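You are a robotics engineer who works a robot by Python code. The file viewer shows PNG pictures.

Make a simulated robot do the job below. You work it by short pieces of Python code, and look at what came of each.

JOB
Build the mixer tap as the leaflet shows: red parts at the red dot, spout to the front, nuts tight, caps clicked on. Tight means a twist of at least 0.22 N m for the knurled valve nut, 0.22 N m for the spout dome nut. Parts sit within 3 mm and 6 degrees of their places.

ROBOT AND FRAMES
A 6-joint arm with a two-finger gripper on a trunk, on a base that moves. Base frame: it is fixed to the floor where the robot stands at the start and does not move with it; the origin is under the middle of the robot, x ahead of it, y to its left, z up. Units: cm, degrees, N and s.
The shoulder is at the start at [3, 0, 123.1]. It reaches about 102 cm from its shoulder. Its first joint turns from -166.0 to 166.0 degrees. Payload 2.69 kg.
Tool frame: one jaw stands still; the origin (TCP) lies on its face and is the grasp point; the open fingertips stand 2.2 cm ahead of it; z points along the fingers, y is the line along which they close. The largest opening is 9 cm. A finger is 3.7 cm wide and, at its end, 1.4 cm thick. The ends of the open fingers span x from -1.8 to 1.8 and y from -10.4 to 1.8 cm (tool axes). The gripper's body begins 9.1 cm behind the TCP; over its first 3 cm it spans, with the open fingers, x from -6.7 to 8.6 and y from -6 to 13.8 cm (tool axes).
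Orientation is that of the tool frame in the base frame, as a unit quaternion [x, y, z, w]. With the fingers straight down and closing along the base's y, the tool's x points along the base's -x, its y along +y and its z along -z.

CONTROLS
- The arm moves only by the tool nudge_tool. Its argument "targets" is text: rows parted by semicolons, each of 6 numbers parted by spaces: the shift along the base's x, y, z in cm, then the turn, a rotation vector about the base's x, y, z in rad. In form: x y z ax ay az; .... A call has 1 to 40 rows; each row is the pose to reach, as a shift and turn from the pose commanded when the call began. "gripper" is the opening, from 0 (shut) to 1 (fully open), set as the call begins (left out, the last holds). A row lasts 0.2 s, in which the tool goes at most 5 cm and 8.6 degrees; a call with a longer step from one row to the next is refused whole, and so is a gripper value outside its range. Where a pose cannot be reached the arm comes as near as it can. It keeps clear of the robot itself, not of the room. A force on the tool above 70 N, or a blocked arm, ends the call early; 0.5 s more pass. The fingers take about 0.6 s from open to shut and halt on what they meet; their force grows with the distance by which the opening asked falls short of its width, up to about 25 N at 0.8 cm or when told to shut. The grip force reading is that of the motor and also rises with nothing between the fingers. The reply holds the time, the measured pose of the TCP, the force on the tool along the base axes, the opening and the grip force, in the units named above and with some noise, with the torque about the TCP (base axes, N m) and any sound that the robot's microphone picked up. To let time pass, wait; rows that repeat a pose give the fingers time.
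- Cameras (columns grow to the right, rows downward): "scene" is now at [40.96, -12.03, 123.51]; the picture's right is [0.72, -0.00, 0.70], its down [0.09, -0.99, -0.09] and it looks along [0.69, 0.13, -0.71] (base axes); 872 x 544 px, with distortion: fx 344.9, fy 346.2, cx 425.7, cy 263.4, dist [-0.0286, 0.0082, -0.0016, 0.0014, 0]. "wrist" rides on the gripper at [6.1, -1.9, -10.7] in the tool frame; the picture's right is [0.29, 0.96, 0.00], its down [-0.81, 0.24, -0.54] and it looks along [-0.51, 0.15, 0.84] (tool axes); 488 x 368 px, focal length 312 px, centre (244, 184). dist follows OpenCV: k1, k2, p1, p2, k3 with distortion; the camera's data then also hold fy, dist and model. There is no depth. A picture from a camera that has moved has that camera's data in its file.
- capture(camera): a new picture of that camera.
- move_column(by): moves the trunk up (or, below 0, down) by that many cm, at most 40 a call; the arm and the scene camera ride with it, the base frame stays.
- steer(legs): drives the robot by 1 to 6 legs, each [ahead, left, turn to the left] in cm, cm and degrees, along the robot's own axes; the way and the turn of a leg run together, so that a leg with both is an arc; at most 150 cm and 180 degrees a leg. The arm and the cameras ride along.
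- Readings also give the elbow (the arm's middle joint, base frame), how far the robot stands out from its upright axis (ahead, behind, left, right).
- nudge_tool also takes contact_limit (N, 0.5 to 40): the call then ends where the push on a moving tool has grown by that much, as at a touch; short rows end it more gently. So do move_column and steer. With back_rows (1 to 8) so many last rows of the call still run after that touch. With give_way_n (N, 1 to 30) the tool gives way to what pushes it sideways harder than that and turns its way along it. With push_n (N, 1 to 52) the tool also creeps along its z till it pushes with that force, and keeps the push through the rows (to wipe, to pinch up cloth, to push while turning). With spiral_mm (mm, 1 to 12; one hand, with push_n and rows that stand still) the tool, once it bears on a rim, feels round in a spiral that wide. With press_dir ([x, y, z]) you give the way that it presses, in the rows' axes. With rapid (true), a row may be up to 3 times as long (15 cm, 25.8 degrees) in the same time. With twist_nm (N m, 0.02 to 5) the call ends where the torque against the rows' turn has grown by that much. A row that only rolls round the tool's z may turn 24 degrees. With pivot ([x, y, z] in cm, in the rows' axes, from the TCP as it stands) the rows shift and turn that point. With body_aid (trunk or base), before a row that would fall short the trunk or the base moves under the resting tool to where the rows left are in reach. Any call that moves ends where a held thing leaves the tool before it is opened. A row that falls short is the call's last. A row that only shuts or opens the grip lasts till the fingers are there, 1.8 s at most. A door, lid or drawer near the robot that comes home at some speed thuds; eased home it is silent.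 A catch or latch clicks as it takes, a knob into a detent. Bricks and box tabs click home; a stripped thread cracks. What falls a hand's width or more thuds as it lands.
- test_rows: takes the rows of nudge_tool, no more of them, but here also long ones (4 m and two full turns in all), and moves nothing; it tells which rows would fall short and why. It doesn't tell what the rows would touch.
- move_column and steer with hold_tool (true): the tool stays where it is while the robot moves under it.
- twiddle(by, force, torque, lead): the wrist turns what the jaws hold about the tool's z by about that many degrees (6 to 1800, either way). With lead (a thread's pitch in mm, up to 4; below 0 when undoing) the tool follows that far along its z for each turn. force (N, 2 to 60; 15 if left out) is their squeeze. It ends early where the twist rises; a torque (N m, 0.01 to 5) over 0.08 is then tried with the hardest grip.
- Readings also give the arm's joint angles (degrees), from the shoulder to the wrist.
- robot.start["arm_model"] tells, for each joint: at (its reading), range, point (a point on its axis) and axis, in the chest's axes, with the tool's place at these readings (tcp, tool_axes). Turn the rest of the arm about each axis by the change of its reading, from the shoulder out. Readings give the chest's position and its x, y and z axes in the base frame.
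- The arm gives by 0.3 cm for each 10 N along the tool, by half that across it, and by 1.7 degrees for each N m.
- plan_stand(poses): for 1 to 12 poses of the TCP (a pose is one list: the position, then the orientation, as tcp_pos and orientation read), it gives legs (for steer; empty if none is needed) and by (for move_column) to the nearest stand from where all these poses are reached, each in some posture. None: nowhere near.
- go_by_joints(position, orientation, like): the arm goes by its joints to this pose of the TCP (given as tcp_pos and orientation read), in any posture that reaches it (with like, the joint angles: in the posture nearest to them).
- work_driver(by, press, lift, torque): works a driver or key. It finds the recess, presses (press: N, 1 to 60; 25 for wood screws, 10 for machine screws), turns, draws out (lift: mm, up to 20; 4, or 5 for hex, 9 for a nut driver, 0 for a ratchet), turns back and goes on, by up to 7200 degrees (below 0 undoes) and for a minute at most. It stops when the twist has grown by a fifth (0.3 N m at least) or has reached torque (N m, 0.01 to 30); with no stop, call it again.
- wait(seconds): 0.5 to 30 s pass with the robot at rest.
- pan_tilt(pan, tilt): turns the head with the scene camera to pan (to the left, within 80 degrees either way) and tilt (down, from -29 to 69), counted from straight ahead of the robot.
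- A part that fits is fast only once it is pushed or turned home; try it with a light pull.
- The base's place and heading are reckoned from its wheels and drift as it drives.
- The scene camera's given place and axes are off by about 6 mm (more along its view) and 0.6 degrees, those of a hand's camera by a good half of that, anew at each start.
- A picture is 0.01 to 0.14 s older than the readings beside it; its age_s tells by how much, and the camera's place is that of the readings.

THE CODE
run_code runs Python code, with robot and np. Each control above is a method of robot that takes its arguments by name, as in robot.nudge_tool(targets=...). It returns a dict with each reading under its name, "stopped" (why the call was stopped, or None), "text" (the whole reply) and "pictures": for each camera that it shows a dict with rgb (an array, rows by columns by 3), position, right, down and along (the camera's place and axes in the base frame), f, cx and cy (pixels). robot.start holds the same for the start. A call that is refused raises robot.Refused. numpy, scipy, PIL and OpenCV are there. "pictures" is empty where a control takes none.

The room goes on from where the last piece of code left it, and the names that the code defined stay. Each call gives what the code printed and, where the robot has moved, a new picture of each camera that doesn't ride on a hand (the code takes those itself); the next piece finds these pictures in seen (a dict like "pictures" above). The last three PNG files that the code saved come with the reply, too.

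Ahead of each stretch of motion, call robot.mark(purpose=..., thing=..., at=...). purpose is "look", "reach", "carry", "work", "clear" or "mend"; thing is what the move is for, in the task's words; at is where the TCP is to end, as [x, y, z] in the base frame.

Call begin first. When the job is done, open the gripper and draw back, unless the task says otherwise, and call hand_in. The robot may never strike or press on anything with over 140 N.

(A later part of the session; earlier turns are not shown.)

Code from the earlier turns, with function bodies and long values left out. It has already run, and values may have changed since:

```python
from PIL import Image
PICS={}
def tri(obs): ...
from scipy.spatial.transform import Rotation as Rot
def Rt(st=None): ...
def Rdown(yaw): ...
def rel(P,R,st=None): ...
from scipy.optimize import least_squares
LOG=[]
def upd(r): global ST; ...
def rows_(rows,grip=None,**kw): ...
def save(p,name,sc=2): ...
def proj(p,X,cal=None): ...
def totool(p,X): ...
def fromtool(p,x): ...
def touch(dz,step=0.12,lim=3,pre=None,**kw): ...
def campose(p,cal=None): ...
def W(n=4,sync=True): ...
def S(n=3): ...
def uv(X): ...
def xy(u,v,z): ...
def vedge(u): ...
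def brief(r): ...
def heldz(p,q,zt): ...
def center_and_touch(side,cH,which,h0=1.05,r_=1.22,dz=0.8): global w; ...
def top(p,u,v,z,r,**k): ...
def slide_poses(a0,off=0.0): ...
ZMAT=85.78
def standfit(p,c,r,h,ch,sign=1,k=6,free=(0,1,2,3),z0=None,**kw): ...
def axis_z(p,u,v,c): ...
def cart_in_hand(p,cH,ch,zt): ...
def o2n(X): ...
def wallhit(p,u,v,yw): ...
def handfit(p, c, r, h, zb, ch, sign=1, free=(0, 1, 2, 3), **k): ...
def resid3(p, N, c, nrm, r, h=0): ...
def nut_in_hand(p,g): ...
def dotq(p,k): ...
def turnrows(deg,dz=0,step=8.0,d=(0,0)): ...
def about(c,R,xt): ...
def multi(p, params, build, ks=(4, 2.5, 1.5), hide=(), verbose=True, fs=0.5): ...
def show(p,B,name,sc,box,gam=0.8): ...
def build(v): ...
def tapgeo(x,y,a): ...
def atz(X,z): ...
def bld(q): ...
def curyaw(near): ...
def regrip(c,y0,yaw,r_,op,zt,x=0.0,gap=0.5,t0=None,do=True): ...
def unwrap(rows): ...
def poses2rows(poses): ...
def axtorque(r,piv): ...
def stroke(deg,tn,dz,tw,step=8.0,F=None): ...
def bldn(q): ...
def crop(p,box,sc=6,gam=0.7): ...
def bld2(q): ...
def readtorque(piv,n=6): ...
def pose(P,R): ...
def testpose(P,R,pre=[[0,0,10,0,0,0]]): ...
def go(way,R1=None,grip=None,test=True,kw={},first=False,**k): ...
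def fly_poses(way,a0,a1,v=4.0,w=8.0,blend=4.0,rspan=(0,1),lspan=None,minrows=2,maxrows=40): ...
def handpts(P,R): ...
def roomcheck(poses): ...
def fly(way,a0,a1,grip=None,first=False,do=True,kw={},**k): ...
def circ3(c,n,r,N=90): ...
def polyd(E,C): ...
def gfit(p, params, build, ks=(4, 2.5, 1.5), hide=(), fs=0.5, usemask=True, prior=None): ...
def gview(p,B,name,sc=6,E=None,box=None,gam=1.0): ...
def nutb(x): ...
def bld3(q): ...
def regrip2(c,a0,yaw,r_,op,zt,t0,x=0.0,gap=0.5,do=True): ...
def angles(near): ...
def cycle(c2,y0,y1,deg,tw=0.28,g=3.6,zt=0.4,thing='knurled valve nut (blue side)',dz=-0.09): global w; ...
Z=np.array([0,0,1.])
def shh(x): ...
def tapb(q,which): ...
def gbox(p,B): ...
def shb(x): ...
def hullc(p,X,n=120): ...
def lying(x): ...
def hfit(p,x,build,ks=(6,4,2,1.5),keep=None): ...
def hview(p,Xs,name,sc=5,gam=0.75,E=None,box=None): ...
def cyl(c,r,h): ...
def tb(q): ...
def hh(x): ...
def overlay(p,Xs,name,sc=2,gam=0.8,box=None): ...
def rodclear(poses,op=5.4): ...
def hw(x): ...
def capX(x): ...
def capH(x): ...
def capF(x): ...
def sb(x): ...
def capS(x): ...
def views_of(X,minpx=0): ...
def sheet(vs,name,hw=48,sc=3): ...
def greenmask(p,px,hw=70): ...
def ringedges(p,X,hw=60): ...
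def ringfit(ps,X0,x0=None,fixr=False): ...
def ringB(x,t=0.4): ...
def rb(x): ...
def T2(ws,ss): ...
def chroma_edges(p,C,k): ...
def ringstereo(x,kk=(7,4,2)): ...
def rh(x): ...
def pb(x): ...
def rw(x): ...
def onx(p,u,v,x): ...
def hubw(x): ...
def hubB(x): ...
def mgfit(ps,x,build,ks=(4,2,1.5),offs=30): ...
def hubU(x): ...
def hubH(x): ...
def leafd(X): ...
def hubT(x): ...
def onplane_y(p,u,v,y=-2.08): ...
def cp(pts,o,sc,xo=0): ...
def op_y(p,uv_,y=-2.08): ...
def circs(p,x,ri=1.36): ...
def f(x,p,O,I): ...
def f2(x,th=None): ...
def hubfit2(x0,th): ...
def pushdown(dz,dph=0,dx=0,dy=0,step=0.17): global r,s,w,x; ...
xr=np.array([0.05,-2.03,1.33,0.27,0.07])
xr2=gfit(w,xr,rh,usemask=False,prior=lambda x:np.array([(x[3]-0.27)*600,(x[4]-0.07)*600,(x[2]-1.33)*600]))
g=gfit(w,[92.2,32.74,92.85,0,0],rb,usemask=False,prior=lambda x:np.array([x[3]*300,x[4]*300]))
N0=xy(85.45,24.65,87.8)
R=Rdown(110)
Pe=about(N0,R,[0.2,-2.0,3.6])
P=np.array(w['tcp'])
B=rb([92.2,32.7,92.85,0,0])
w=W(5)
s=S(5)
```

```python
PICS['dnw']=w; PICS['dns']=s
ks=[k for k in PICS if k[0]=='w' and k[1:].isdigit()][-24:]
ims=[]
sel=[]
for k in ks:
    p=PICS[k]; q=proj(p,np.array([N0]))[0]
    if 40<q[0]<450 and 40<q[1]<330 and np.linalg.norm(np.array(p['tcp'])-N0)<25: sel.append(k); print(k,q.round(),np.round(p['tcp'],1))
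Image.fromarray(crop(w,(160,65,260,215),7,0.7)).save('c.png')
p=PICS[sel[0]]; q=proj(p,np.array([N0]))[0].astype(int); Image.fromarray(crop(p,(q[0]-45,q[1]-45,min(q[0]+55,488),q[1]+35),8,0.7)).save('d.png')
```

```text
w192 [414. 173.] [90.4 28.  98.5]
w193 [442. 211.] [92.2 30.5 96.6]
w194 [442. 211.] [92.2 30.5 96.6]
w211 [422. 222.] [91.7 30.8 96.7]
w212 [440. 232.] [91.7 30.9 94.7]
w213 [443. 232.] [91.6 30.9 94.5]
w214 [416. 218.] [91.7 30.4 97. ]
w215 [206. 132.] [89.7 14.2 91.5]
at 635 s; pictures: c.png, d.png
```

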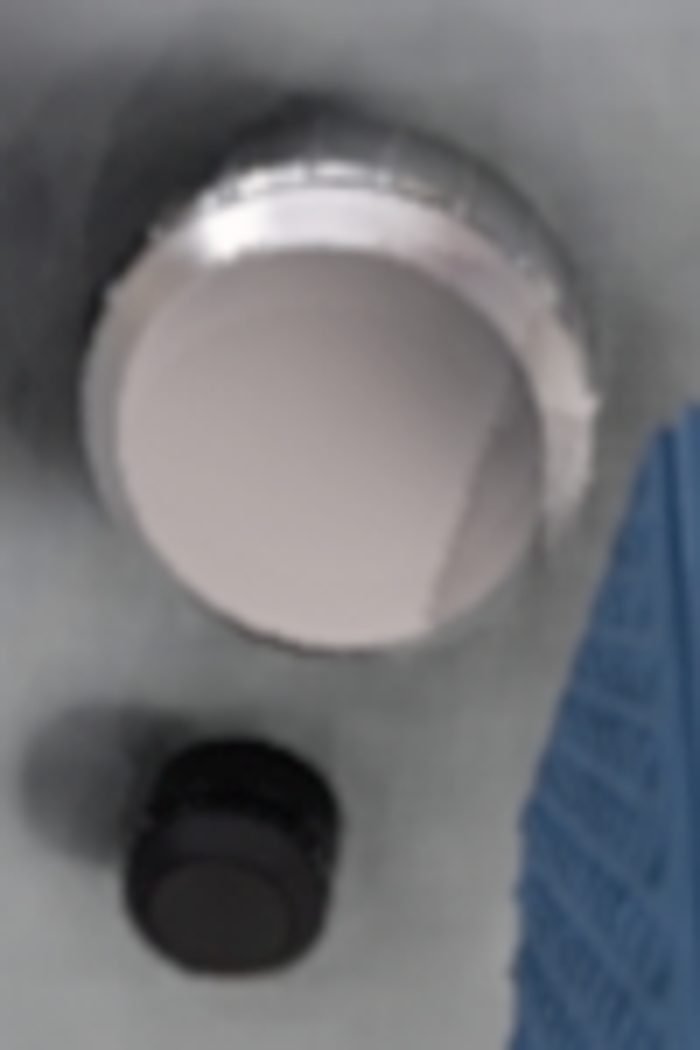

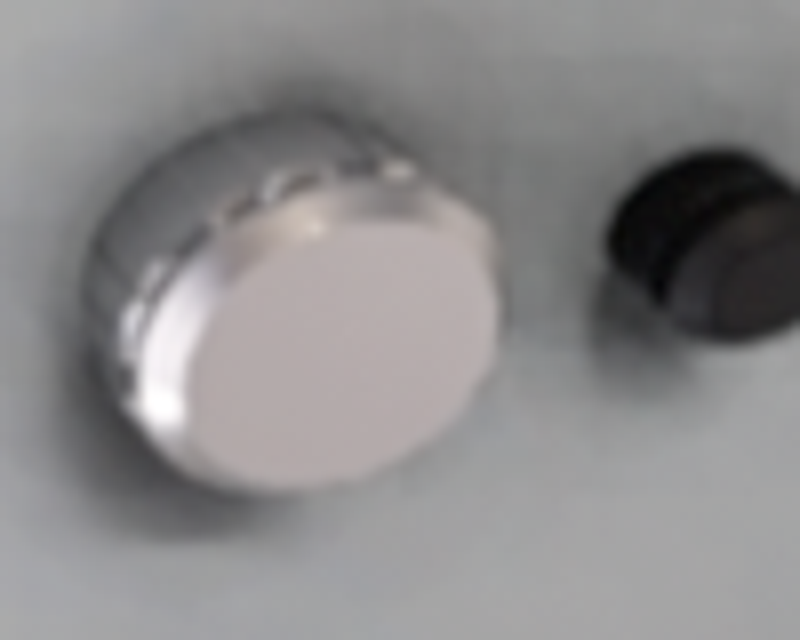

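```python
p=PICS['w192']; q=proj(p,np.array([N0]))[0].astype(int)
c0,e=tri([(w,*cp([[330,447]],(160,65),7)[0]),(p,*cp([[343,353]],(q[0]-45,q[1]-45),8)[0])]); print(c0,uv(c0),e)
xn=mgfit([w,p,PICS['w212']],np.r_[c0,1.45],lambda x:[(x[:3],Z,x[3])],ks=(2.5,1.5,1.2))
DN=xn[:3]; RT=xn[3]
def dnb(x): return [(np.array([x[0],x[1],x[2]]),Z,x[3],None),(np.array([x[0],x[1],x[2]-0.35]),Z,1.72,None),(np.array([x[0],x[1],ZMAT]),Z,1.72,None)]
gview(w,dnb(xn),'c.png',7,gam=0.7); gview(p,dnb(xn),'d.png',8,gam=0.7)
k0,e=tri([(w,*cp([[218,915]],(160,65),7)[0]),(p,*cp([[765,280]],(q[0]-45,q[1]-45),8)[0])]); print('knob',k0,uv(k0),e)
```

```text
[87.873 13.525 87.531] [85.399 24.73  87.531] [0.014764341868577772, 0.014764341868580395]
mgfit [87.928 13.467 87.493  1.536  0.004 -0.01  -0.14   0.06  -0.002  0.003] 0.16
knob [89.451  9.333 87.012] [87.504 20.776 87.012] [0.10262067721535328, 0.1026206772153476]
at 635 s; pictures: c.png, d.png
```

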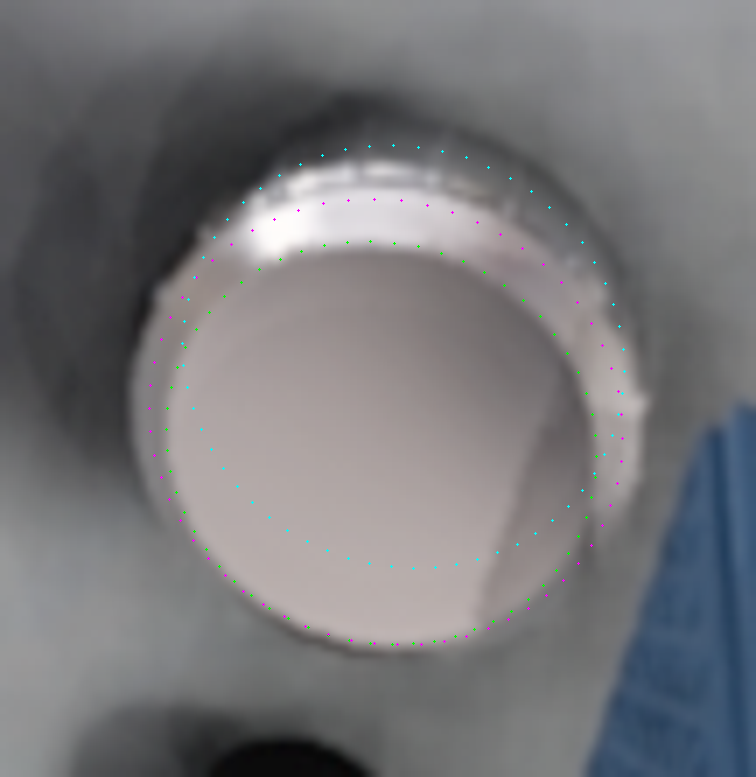

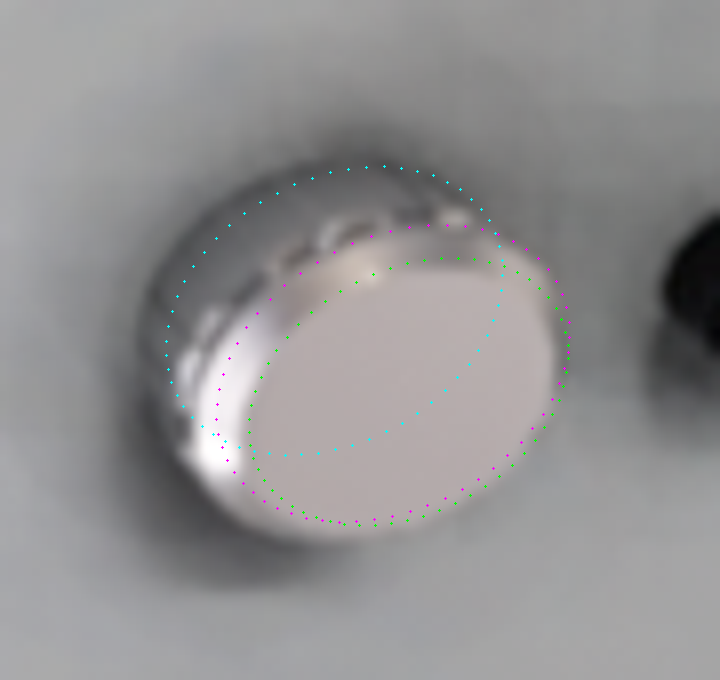

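```python
DN=np.array([87.92,13.48,87.52]); R=Rdown(110); Pt=about(DN,R,[0.0,-2.2,0.5]); print(Pt)
pre=[rel(atz(Pt,z),R) for z in (91.0,90.2,89.3,88.6,88.3)]
r=touch(0.55,0.09,2.0,pre=pre,grip=4.7)
w=W(4); s=S()
def dnH(x):
    Rm=Rot.from_quat(w['quat']); n=Rm.apply([x[3],x[4],-1]); n/=np.linalg.norm(n); c=fromtool(w,x[:3])
    return [(c,n,1.535,None),(c-0.35*n,n,1.86,[(75,25),(-75,25)])]
pri=lambda x:np.array([x[3]*100,x[4]*100])
tn=gfit(w,np.r_[totool(w,DN),0,0],dnH,prior=pri); gview(w,dnH(tn),'c.png',5,gfit.E,gam=0.7)
```

```text
[89.987 14.232 88.02 ]
t 638.0 tcp [90.09, 13.93, 88.02] yaw 110.0 zax [0. 0.] F [-0.2, -0.5, 0.9] M [0.02, -0.01, 0.01] open 4.67 gf 0.0 j7 -128.4 STOP stopped in row 10: the force on the tool changed by as much as was ask 
gfit [ 0.042 -2.226  0.445 -0.006 -0.008] [89, 22] med 0.17
at 638 s; pictures: scene, c.png
```

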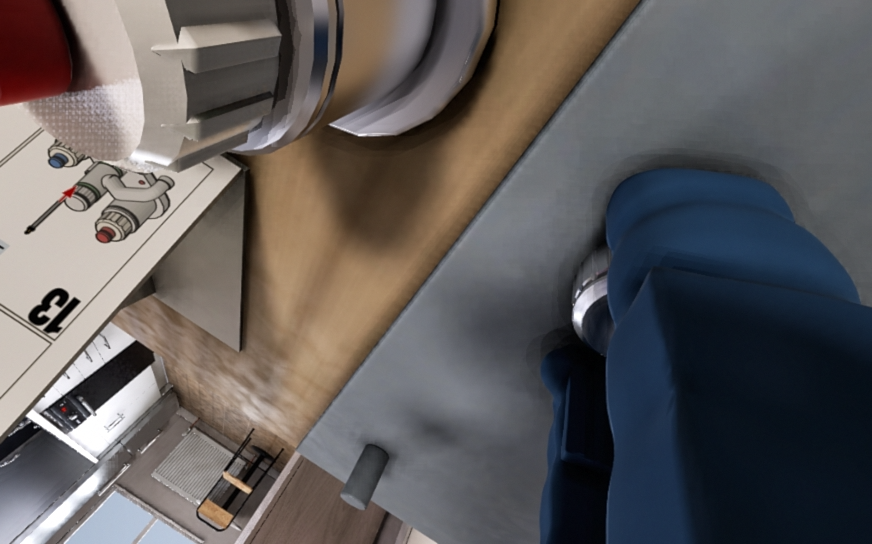

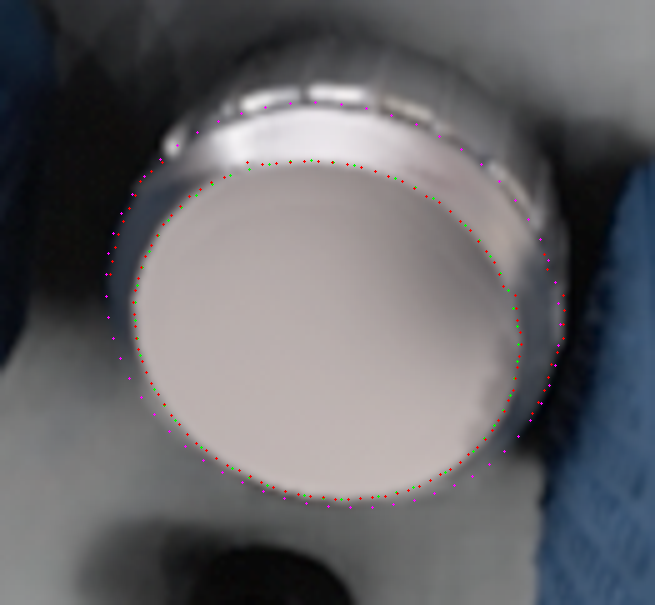

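```python
d=Rt().apply([0,-0.25,0]); d[2]=0.04
r=rows_([list(d)]*3,grip=3.2)
robot.mark(purpose='carry',thing='spout dome nut',at=[94.0,33.4,95.5])
r=rows_([[0,0,0.3],[0,0,0.9],[0,0,1.5],[0,0,1.8]])
w=W(4); s=S(); tn=gfit(w,[0.04,-1.97,0.47,0,0],dnH,prior=lambda x:np.array([x[3]*10,x[4]*10])); gview(w,dnH(tn),'c.png',5,gfit.E,gam=0.7)
```

```text
t 638.6 tcp [89.86, 13.81, 88.07] yaw 110.0 zax [ 0.2 -0.1] F [-0.2, 0.4, 0.1] M [0.01, -0.03, 0.0] open 3.52 gf 9.5 j7 -128.0  {'mean force': [-0.15, 0.08, 0.22]}
t 639.7 tcp [89.83, 13.94, 89.77] yaw 110.0 zax [ 0.2 -0.1] F [0.3, 1.3, -0.7] M [-0.01, -0.06, 0.02] open 3.52 gf 9.3 j7 -128.0  
gfit [ 0.041 -1.883  0.423  0.004 -0.02 ] [84, 13] med 0.26
at 640 s; pictures: scene, c.png
```

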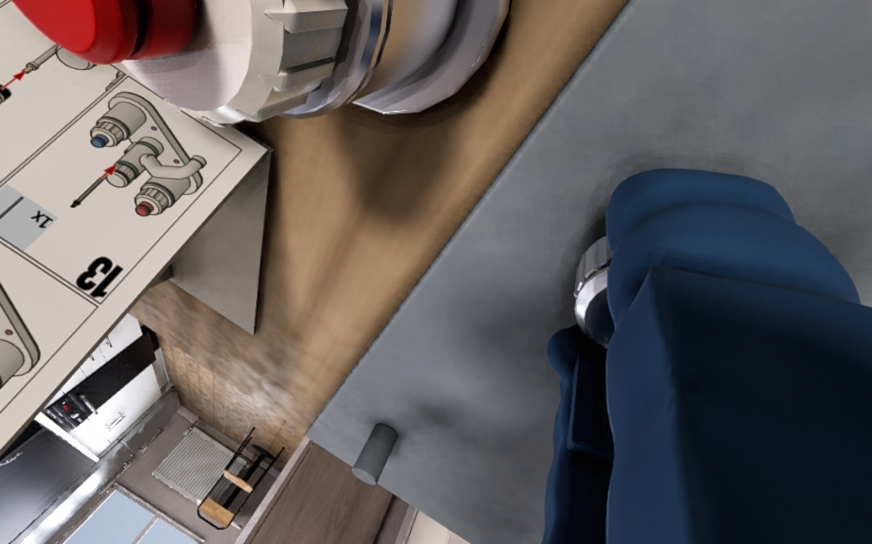

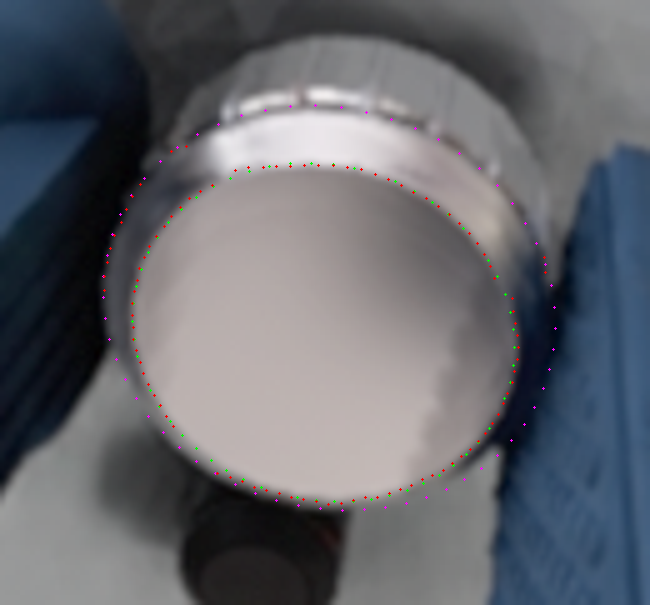

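```python
R=Rdown(110); PP=np.array([92.2,32.72,0]); P=np.array(w['tcp'])
Pe=about(atz(PP,97.0),R,[4.0,tn[1],tn[2]]); print(Pe)
r=fly([atz(P+[0.3,1.0,0],97.8),atz(Pe,97.6)],(110,0,0),(110,0,0),grip=2.85,v=2.4,blend=3.0)
w=W(5); s=S(5); tn=gfit(w,tn,dnH,prior=lambda x:np.array([x[3]*10,x[4]*10]))
B=rb([92.2,32.72,92.95,0,0])+pb(PP[:2])[:2]; gview(w,B,'c.png',7,gam=0.7); q=proj(s,np.array([atz(PP,92.0)]))[0].astype(int); Image.fromarray(crop(s,(q[0]-110,q[1]-110,q[0]+110,q[1]+110),5,0.7)).save('d.png')
```

```text
[95.337 29.605 97.423]
12 rows; wall, leaflet (np.float64(33.4), np.float64(8.0)) 
t 642.5 tcp [95.18, 29.51, 97.61] yaw 110.0 zax [0.1 0.1] F [0.0, 0.1, -0.2] M [0.01, 0.02, 0.01] open 3.52 gf 19.6 j7 -149.3  
gfit [ 0.115 -1.873  0.303 -0.045 -0.01 ] [76, 3] med 0.15
at 643 s; pictures: scene, c.png, d.png
```

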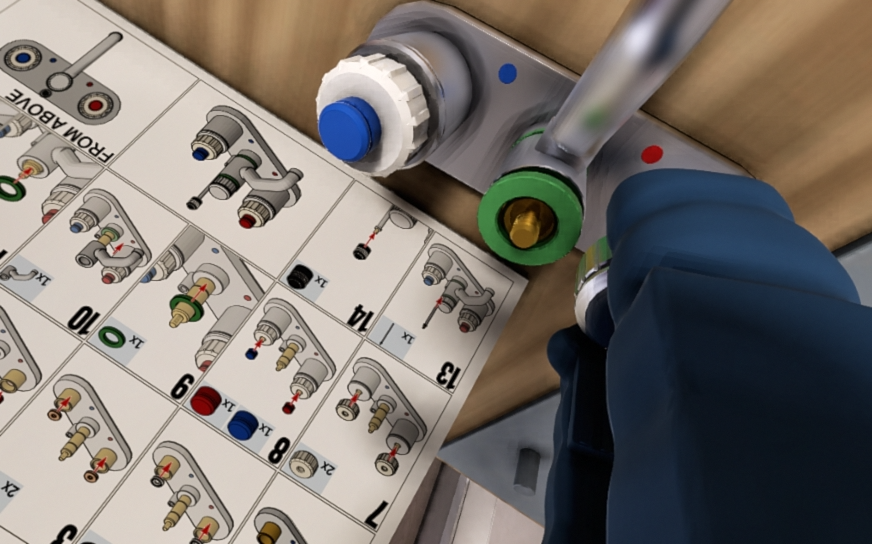

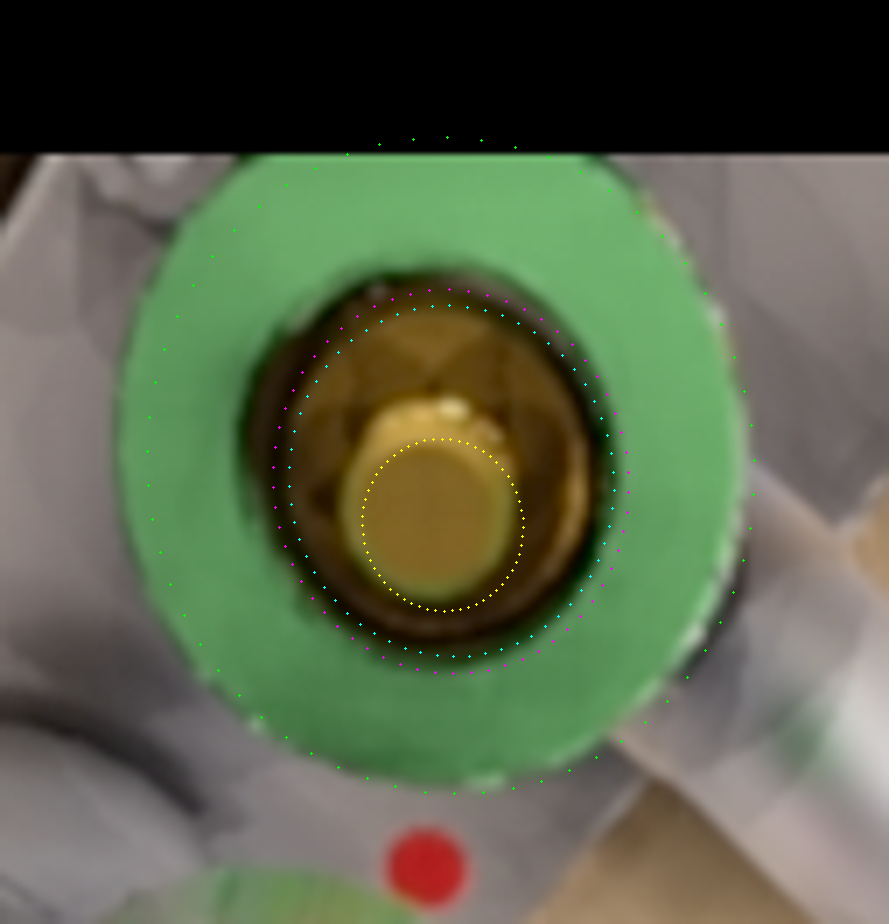

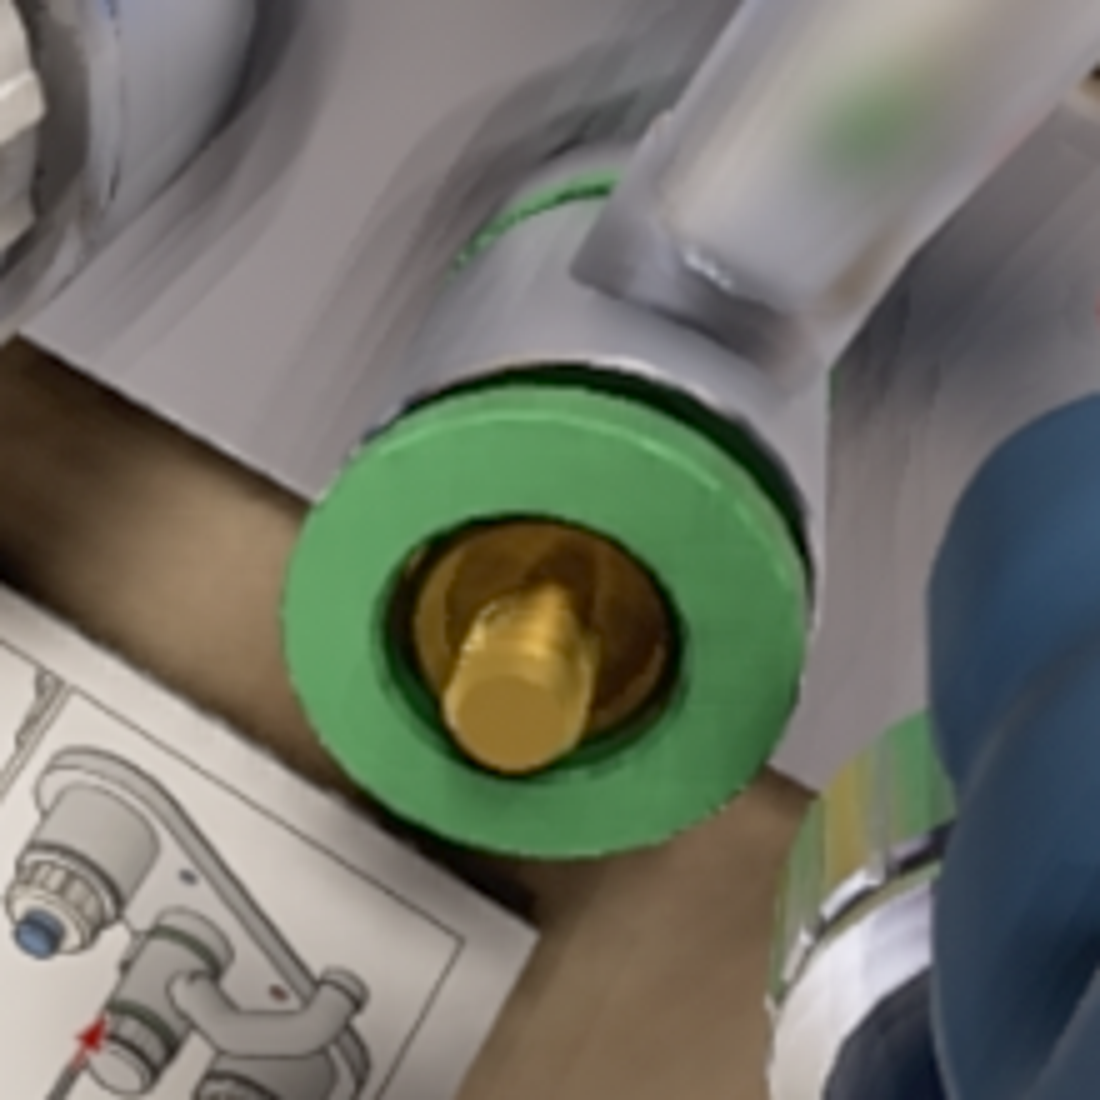

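```python
PICS['g2side_w']=w; PICS['g2side_s']=s
o=(q[0]-110,q[1]-110)
top=cp([(283,620),(300,520),(360,450),(450,415),(540,413),(640,440),(720,490),(785,570),(805,660),(775,750),(690,825),(580,857),(470,850),(370,795),(305,710)],o,5)
bot=cp([(420,405),(480,390),(560,385),(640,405),(710,445),(770,505)],o,5)
hub=cp([(400,405),(470,372),(560,357),(650,372),(730,415),(790,485),(815,570)],o,5)
stud=cp([(443,712),(460,670),(515,655),(570,672),(588,712),(565,758),(515,772),(465,755)],o,5)
post=cp([(415,610),(430,660),(665,640),(650,690),(610,725),(425,565)],o,5)
def fitz(E,r_,xy_=None,z=None):
    f=lambda x: polyd(E,proj(s,circ3(np.array([x[0],x[1],x[2]]) if xy_ is None else np.array([xy_[0],xy_[1],x[2]]),Z,r_,N=180)))
    so=least_squares(f,[92.2,32.72,93]); return so.x.round(3),np.abs(so.fun).mean().round(2)
print('ring top free',fitz(top,1.97)); 
so=least_squares(lambda x: polyd(stud,proj(s,circ3(np.array([x[0],x[1],94.26]),Z,x[2],N=180))),[92.2,32.7,0.48]); print('stud',so.x); xy_=so.x[:2]
for n_,E,r_ in [('top',top,1.97),('bot',bot,1.97),('hub',hub,2.04),('post',post,0.95)]: print(n_,fitz(E,r_,xy_))
so=least_squares(lambda x: polyd(top,proj(s,circ3(np.array(x[:3]),[x[3],x[4],1],1.97,N=180))),[92.2,32.7,93.2,0,0]); print(so.x,np.abs(so.fun).mean())
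g=gfit(w,[92.2,32.74,93.25,0,0],rb,usemask=False,prior=lambda x:np.array([x[3]*30,x[4]*30])); gview(w,rb(g),'c.png',6,gfit.E,gam=0.7)
gview(s,rb(g)+[(atz(xy_,92.4),Z,2.04,None)],'d.png',6,gam=0.7)
```

```text
ring top free (array([92.008, 32.671, 93.29 ]), np.float64(0.94))
stud [92.074 32.614  0.518]
top (array([92.2  , 31.93 , 93.373]), np.float64(1.45))
bot (array([  92.2  , -102.26 ,   92.957]), np.float64(1.17))
hub (array([92.2  , 32.72 , 92.578]), np.float64(0.53))
post (array([92.2  , 32.695, 93.022]), np.float64(0.93))
[92.121 32.711 93.505 -0.072  0.043] 0.6116852386995384
gfit [92.04  32.812 93.37  -0.002  0.043] [64, 77] med 0.29
at 643 s; pictures: c.png, d.png
```

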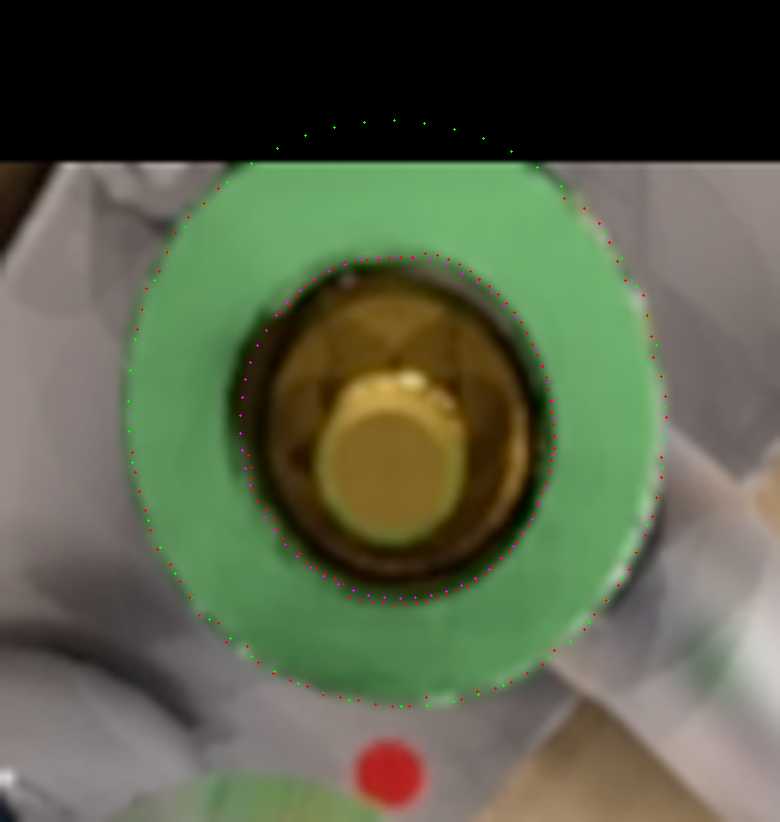

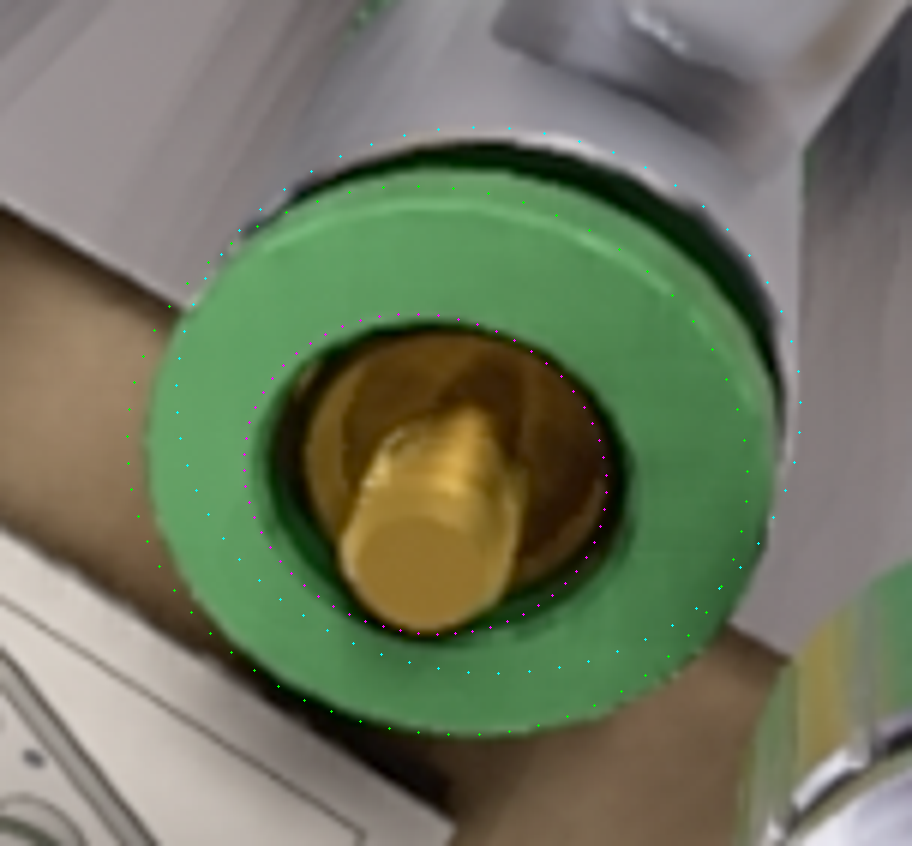

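```python
st=gfit(w,[92.12,32.75,0.51],lambda x:[(np.array([x[0],x[1],94.26]),Z,x[2],(180,110))],ks=(2,1.5,1),usemask=False); gview(w,[(np.array([st[0],st[1],94.26]),Z,st[2],None)],'c.png',10,gfit.E,gam=0.7)
tn=gfit(w,[0.03,-1.88,0.45,0,0],dnH,prior=lambda x:np.array([x[3]*1000,x[4]*1000])); gview(w,dnH(tn),'d.png',5,gfit.E,gam=0.7)
print(totool(w,[st[0],st[1],94.26]))
```

```text
gfit [92.069 32.745  0.499] [55] med 0.11
gfit [ 0.036 -1.877  0.446 -0.    -0.   ] [78, 4] med 0.37
[ 3.933 -1.931  3.279]
at 643 s; pictures: c.png, d.png
```

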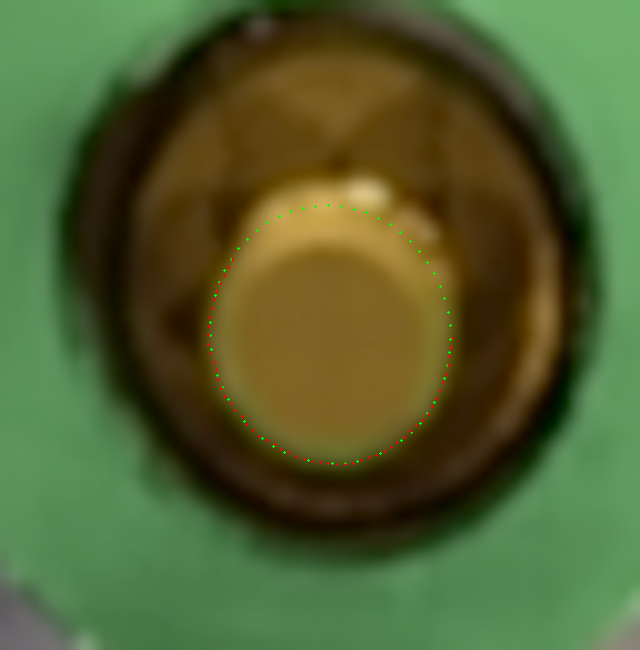

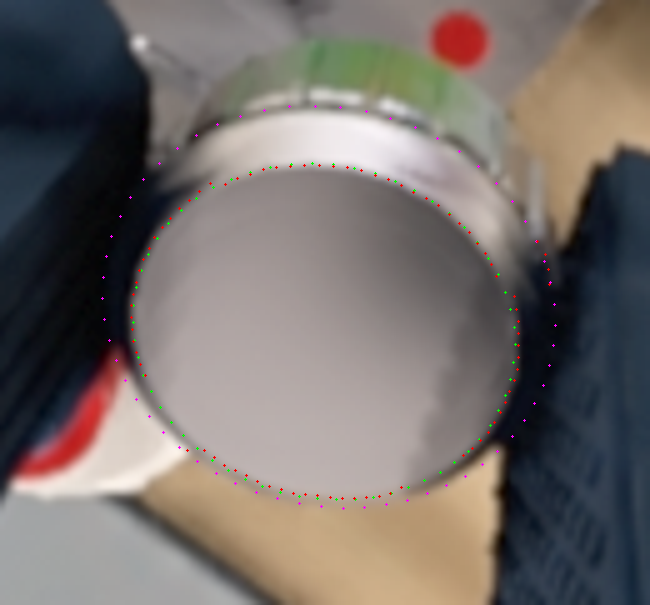

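```python
d=Rt().apply([3.897,-0.054,0]); d[2]=0
rows=[list(d*f_+np.array([0,0,-z])) for f_,z in [(0.15,0),(0.5,0.1),(0.85,0.25),(1,0.45),(1,0.65)]]+[list(d+[0,0,-z]) for z in np.arange(0.8,2.45,0.12)]
r=rows_(rows,contact_limit=4)
w=W(4); s=S(); tn=gfit(w,tn,dnH,prior=lambda x:np.array([x[3]*1000,x[4]*1000])); print(fromtool(w,tn[:3])); save(w,'c.png',2); Image.fromarray(crop(s,(480,160,680,380),5,0.7)).save('d.png')
```

```text
t 645.6 tcp [93.9, 33.22, 96.61] yaw 110.0 zax [0.1 0.1] F [0.1, -0.1, -1.7] M [-0.03, -0.03, 0.02] open 3.52 gf 19.1 j7 -151.6 STOP stopped in row 9: the force on the tool changed by as much as was aske 
gfit [ 0.083 -1.873  0.319 -0.    -0.   ] [76, 1] med 0.23
[92.076 32.771 96.306]
at 646 s; pictures: scene, c.png, d.png
```

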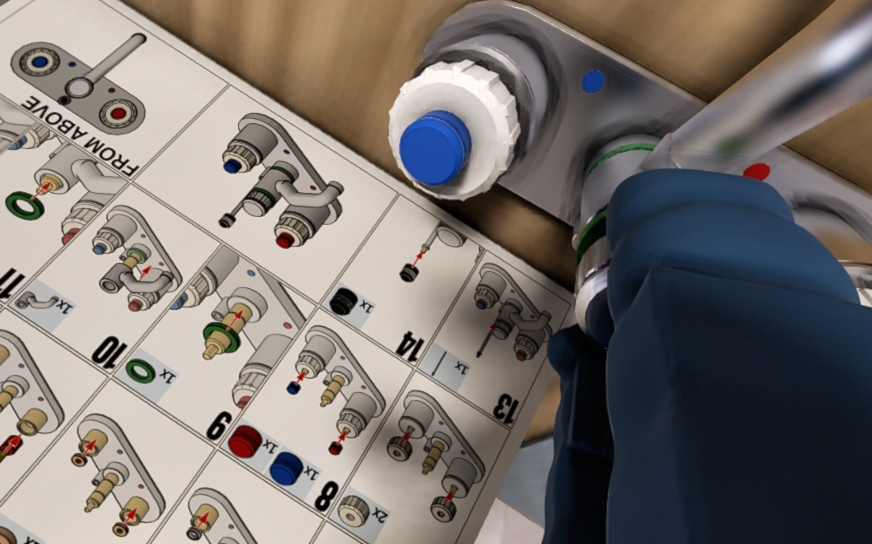

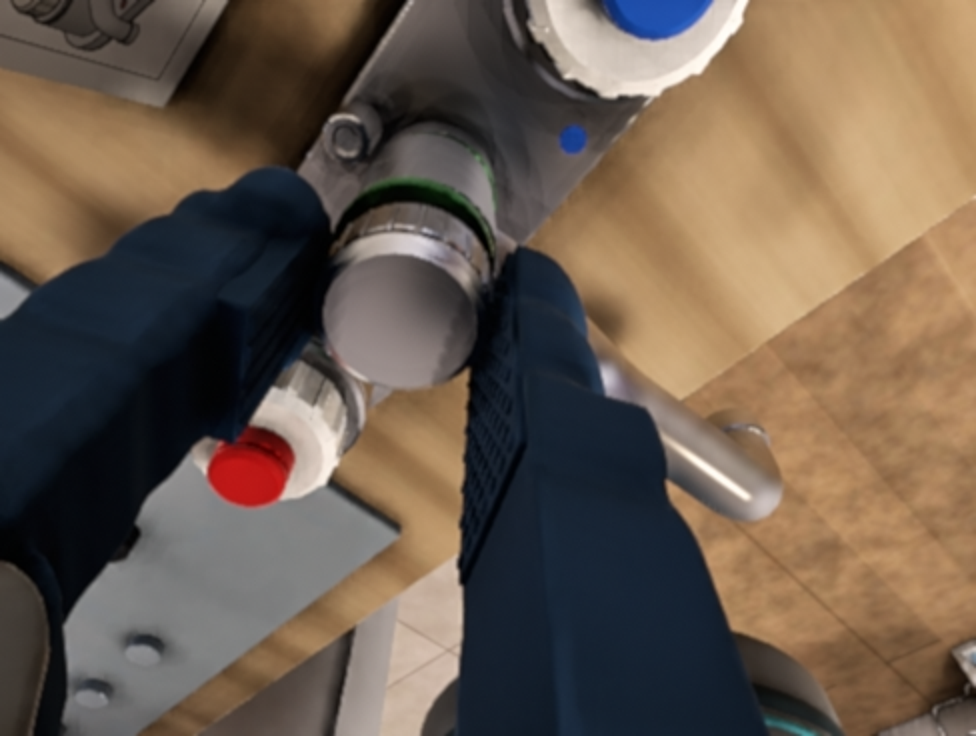

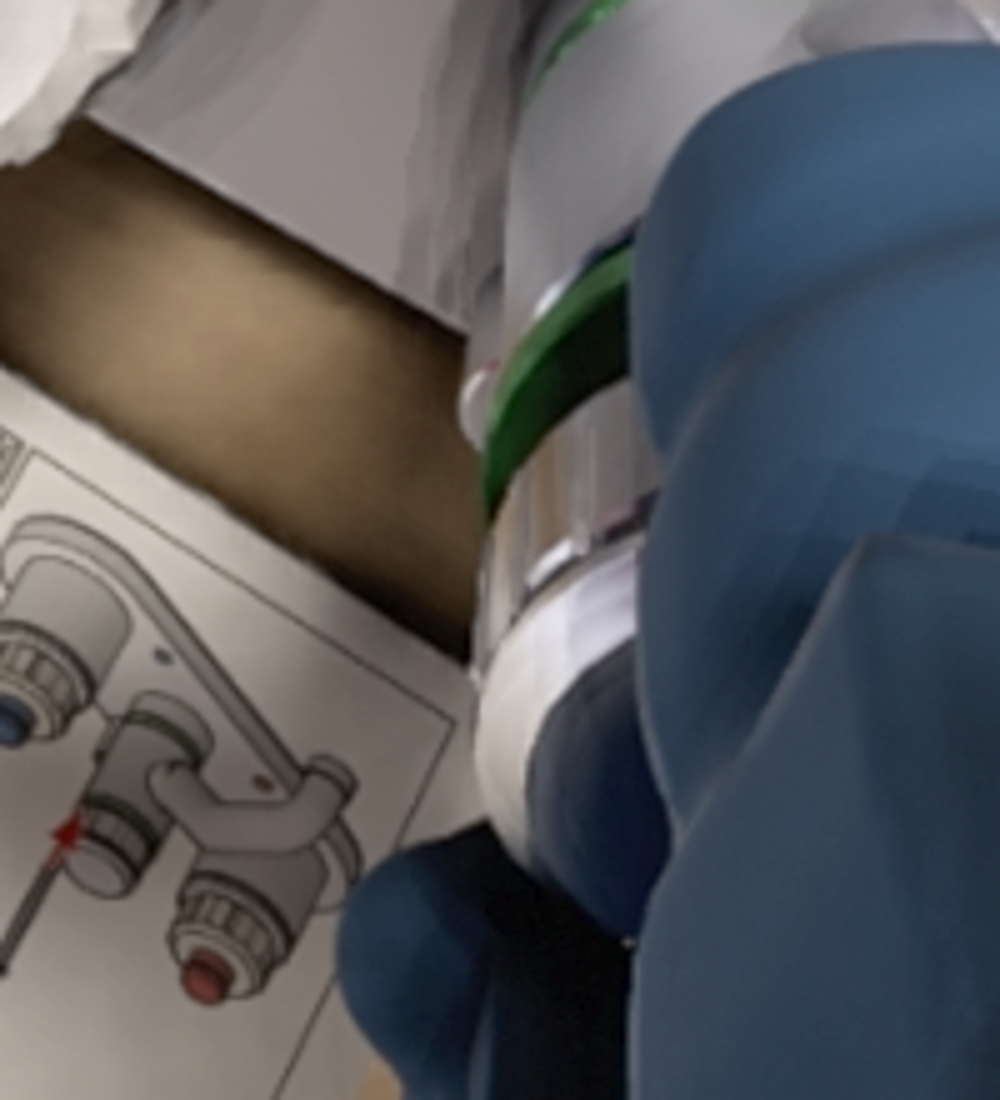

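```python
r=upd(robot.wait(seconds=0.5)); brief(r)
for l in LOG:
    if 'heard' in str(l.keys()) or 'sound' in str(l.keys()): print(l['clock'],[ (k,v) for k,v in l.items() if 'heard' in k or 'sound' in k])
for l in LOG:
    if 235<l['clock']<400:
        m=Rot.from_quat(l['orientation']).as_matrix(); print(l['clock'],uv(l['tcp_pos']).round(2),round(np.degrees(np.arctan2(m[1,0],m[0,0])),1),l['opening'],l['grasp_force'],l['ft_force'],l['moment'],l.get('mean force',''),'STOP' if l['stopped'] else '')
```

```text
t 646.1 tcp [93.9, 33.21, 96.61] yaw 110.0 zax [0.1 0.1] F [-0.1, 0.1, -0.6] M [0.0, -0.03, -0.01] open 3.52 gf 19.0 j7 -151.6  {'mean force': [0.05, 0.2, -1.31]}
517.1 [('heard', 'snap')]
540.5 [('heard', 'snap')]
241.1 [88.34 38.78 90.45] 174.0 4.23 11.3 [3.6, -2.7, 0.3] [-0.14, -0.01, 0.08]  
249.4 [89.92 38.05 90.62] 121.8 5.36 0.0 [0.8, -0.2, 1.8] [-0.01, 0.02, -0.01]  
250.4 [89.91 38.05 90.61] 121.8 4.38 12.2 [2.7, 0.5, 1.7] [0.02, 0.05, -0.02]  
258.7 [86.41 37.56 90.47] -129.8 4.26 9.9 [-0.8, -2.5, 1.3] [0.0, -0.02, 0.0]  STOP
264.6 [87.2  38.47 90.43] -159.4 4.35 11.5 [-3.6, 1.3, -0.5] [0.0, 0.04, -0.03]  
272.1 [90.09 38.15 90.5 ] 122.1 5.4 0.0 [-0.1, 0.8, 0.9] [-0.01, -0.01, -0.02]  
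273.1 [90.13 37.84 90.5 ] 121.9 4.36 14.4 [1.6, -1.2, 0.9] [-0.03, -0.01, 0.21]  
281.7 [88.52 38.67 90.38] 173.8 4.43 14.5 [1.3, -4.9, 0.2] [0.02, -0.02, 0.23]  
282.6 [88.52 38.66 90.37] 173.8 4.35 24.7 [-0.2, -7.1, 0.5] [0.0, -0.07, 0.21] [1.05, -7.0, 0.48] 
286.3 [88.63 38.64 90.35] 168.1 4.35 24.7 [-1.4, -7.1, 0.2] [0.01, -0.01, 0.24]  
290.7 [88.99 38.4  90.38] 154.8 4.24 21.1 [-0.6, -2.9, 0.2] [0.04, -0.03, -0.04]  STOP
291.6 [88.99 38.4  90.38] 154.7 4.24 21.1 [1.0, -1.3, -0.3] [0.12, -0.08, 0.18] [-0.15, -2.85, 0.93] 
292.5 [89.04 38.39 90.37] 153.7 4.24 21.7 [-1.7, -2.9, 0.9] [-0.1, 0.09, 0.44] [-1.69, -2.75, 0.71] 
298.8 [49.32 -3.76 93.72] -150.5 5.37 0.0 [0.4, 0.3, -0.5] [-0.02, 0.0, 0.01]  
303.2 [47.87 -4.27 88.29] -149.9 5.37 0.1 [-1.1, 0.1, 0.0] [0.04, -0.1, 0.01]  STOP
304.0 [48.23 -4.57 88.28] -150.1 4.36 19.1 [-0.6, 0.0, 0.4] [0.04, -0.02, -0.02]  
313.0 [89.5  51.29 97.65] 72.2 4.36 19.3 [0.3, 0.1, -0.3] [0.0, 0.02, -0.02]  
314.2 [88.97 51.49 95.23] 72.1 4.36 19.8 [0.1, -0.5, -1.4] [0.02, -0.02, -0.02]  
317.8 [89.02 51.34 91.42] 72.3 4.36 20.2 [0.0, 0.2, -2.4] [-0.02, -0.06, -0.01]  STOP
325.7 [87.51 53.94 91.09] 160.1 4.3 14.6 [3.1, -4.9, -0.8] [-0.13, -0.05, 0.1]  
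334.2 [88.63 53.2  90.86] 110.1 5.37 0.1 [-1.8, -0.3, 0.1] [-0.04, 0.03, 0.03]  
334.9 [88.63 53.24 90.78] 110.1 4.38 14.9 [2.2, 0.0, 1.1] [0.0, 0.0, 0.01]  
344.7 [87.12 54.1  90.71] 158.1 4.25 11.7 [2.5, -4.5, -0.4] [-0.2, 0.09, 0.07]  
353.0 [88.46 53.18 90.72] 107.8 5.36 0.0 [0.2, -0.4, 0.1] [0.03, 0.0, -0.01]  
354.3 [88.45 53.08 90.78] 107.8 4.3 24.6 [2.0, 0.3, 1.5] [0.06, -0.01, 0.02]  
362.5 [86.95 54.19 90.58] 155.8 4.3 24.5 [0.1, -2.3, 0.1] [-0.19, 0.08, 0.06]  
370.7 [88.62 52.44 90.74] 96.0 5.44 0.1 [-0.5, 0.7, 0.1] [0.02, -0.02, -0.03]  
371.8 [88.58 52.45 90.74] 96.0 4.28 24.0 [3.3, -0.5, 1.0] [-0.01, 0.09, 0.01]  
378.6 [84.78 53.21 90.56] -133.8 4.25 21.6 [1.2, -1.5, 1.3] [0.12, 0.11, -0.21]  STOP
379.6 [84.79 53.23 90.55] -134.2 4.25 22.6 [1.6, -1.2, 2.1] [-0.04, -0.02, 0.3] [1.16, -1.61, 1.45] 
384.9 [69.9  19.73 94.86] -150.5 6.72 0.1 [-0.4, 0.0, -0.5] [-0.03, -0.02, 0.04]  
386.2 [69.95 19.24 89.56] -150.5 6.72 0.0 [0.0, 0.5, -0.3] [-0.01, -0.02, -0.02]  
387.5 [69.97 19.26 89.56] -150.6 5.49 15.2 [0.3, 0.9, -1.0] [-0.01, -0.04, 0.02]  
390.2 [86.61 39.16 98.32] -159.9 5.49 14.7 [0.1, -0.3, -2.3] [0.06, 0.04, -0.01]  
393.5 [86.4  38.71 93.68] -160.0 5.49 15.1 [0.0, -0.1, -1.5] [0.01, 0.02, 0.01]  
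398.1 [86.61 38.7  90.08] -160.0 5.49 14.7 [-0.9, -0.2, 1.4] [0.06, 0.02, 0.02]  STOP
at 646 s; pictures: scene
```

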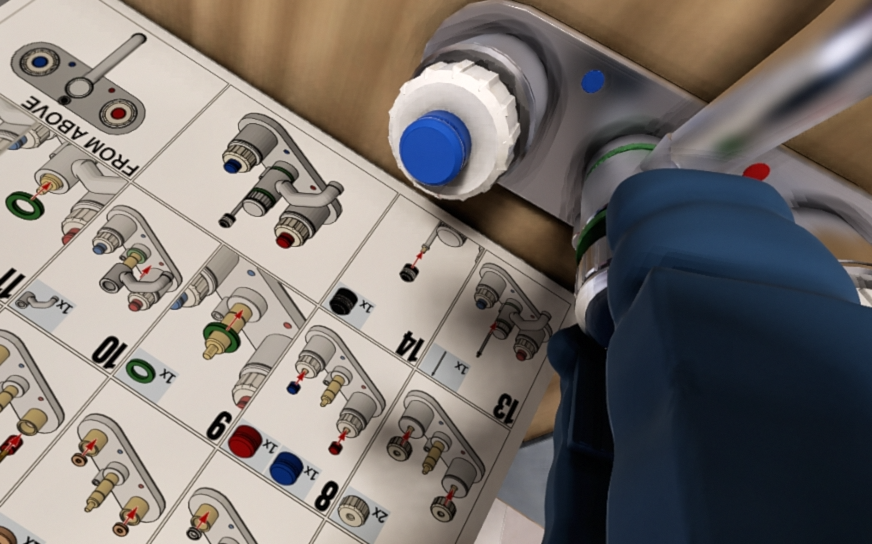

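```python
robot.mark(purpose='work',thing='spout dome nut',at=[93.9,33.2,95.3])
r=rows_([[0,0,0.15]]*4)
```

```text
t 647.0 tcp [93.87, 32.97, 96.8] yaw 110.0 zax [0.1 0.1] F [0.4, -0.3, -0.2] M [-0.03, -0.01, -0.01] open 3.52 gf 19.5 j7 -151.6  {'mean force': [0.19, -0.29, -1.23]}
at 647 s; pictures: scene
```

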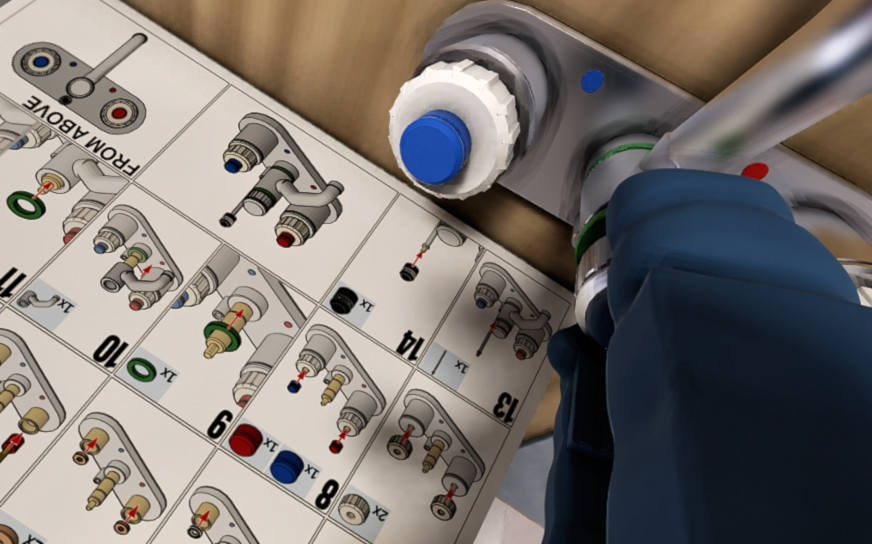

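```python
r=rows_([[0,0,-z] for z in (0.12,0.24,0.36,0.48,0.56,0.56,0.56,0.56)])
F=np.array(r['mean force'])+[0,0,1.25]; pv=Rt().apply([0.04,-1.88,2.2]); print(F,'M about nut foot',np.array(r['moment'])-np.cross(pv/100,np.array(r['mean force'])))
w=W(4); tn=gfit(w,[0.04,-1.88,0.45,0,0],dnH,prior=lambda x:np.array([x[3]*10,x[4]*10])); print(fromtool(w,tn[:3])); gview(w,dnH(tn),'c.png',5,gfit.E,gam=0.7,box=(140,50,270,210))
```

```text
t 648.7 tcp [93.91, 33.2, 96.45] yaw 110.0 zax [-0.2 -0.1] F [-0.5, -1.0, 7.4] M [-0.14, 0.14, 0.02] open 3.52 gf 19.0 j7 -152.6  {'mean force': [0.2, -1.73, 7.82]}
[ 0.2  -1.73  9.07] M about nut foot [-0.054  0.004 -0.012]
gfit [ 0.092 -1.873  0.297  0.07   0.002] [80, 3] med 0.2
[92.134 32.638 96.205]
at 649 s; pictures: scene, c.png
```

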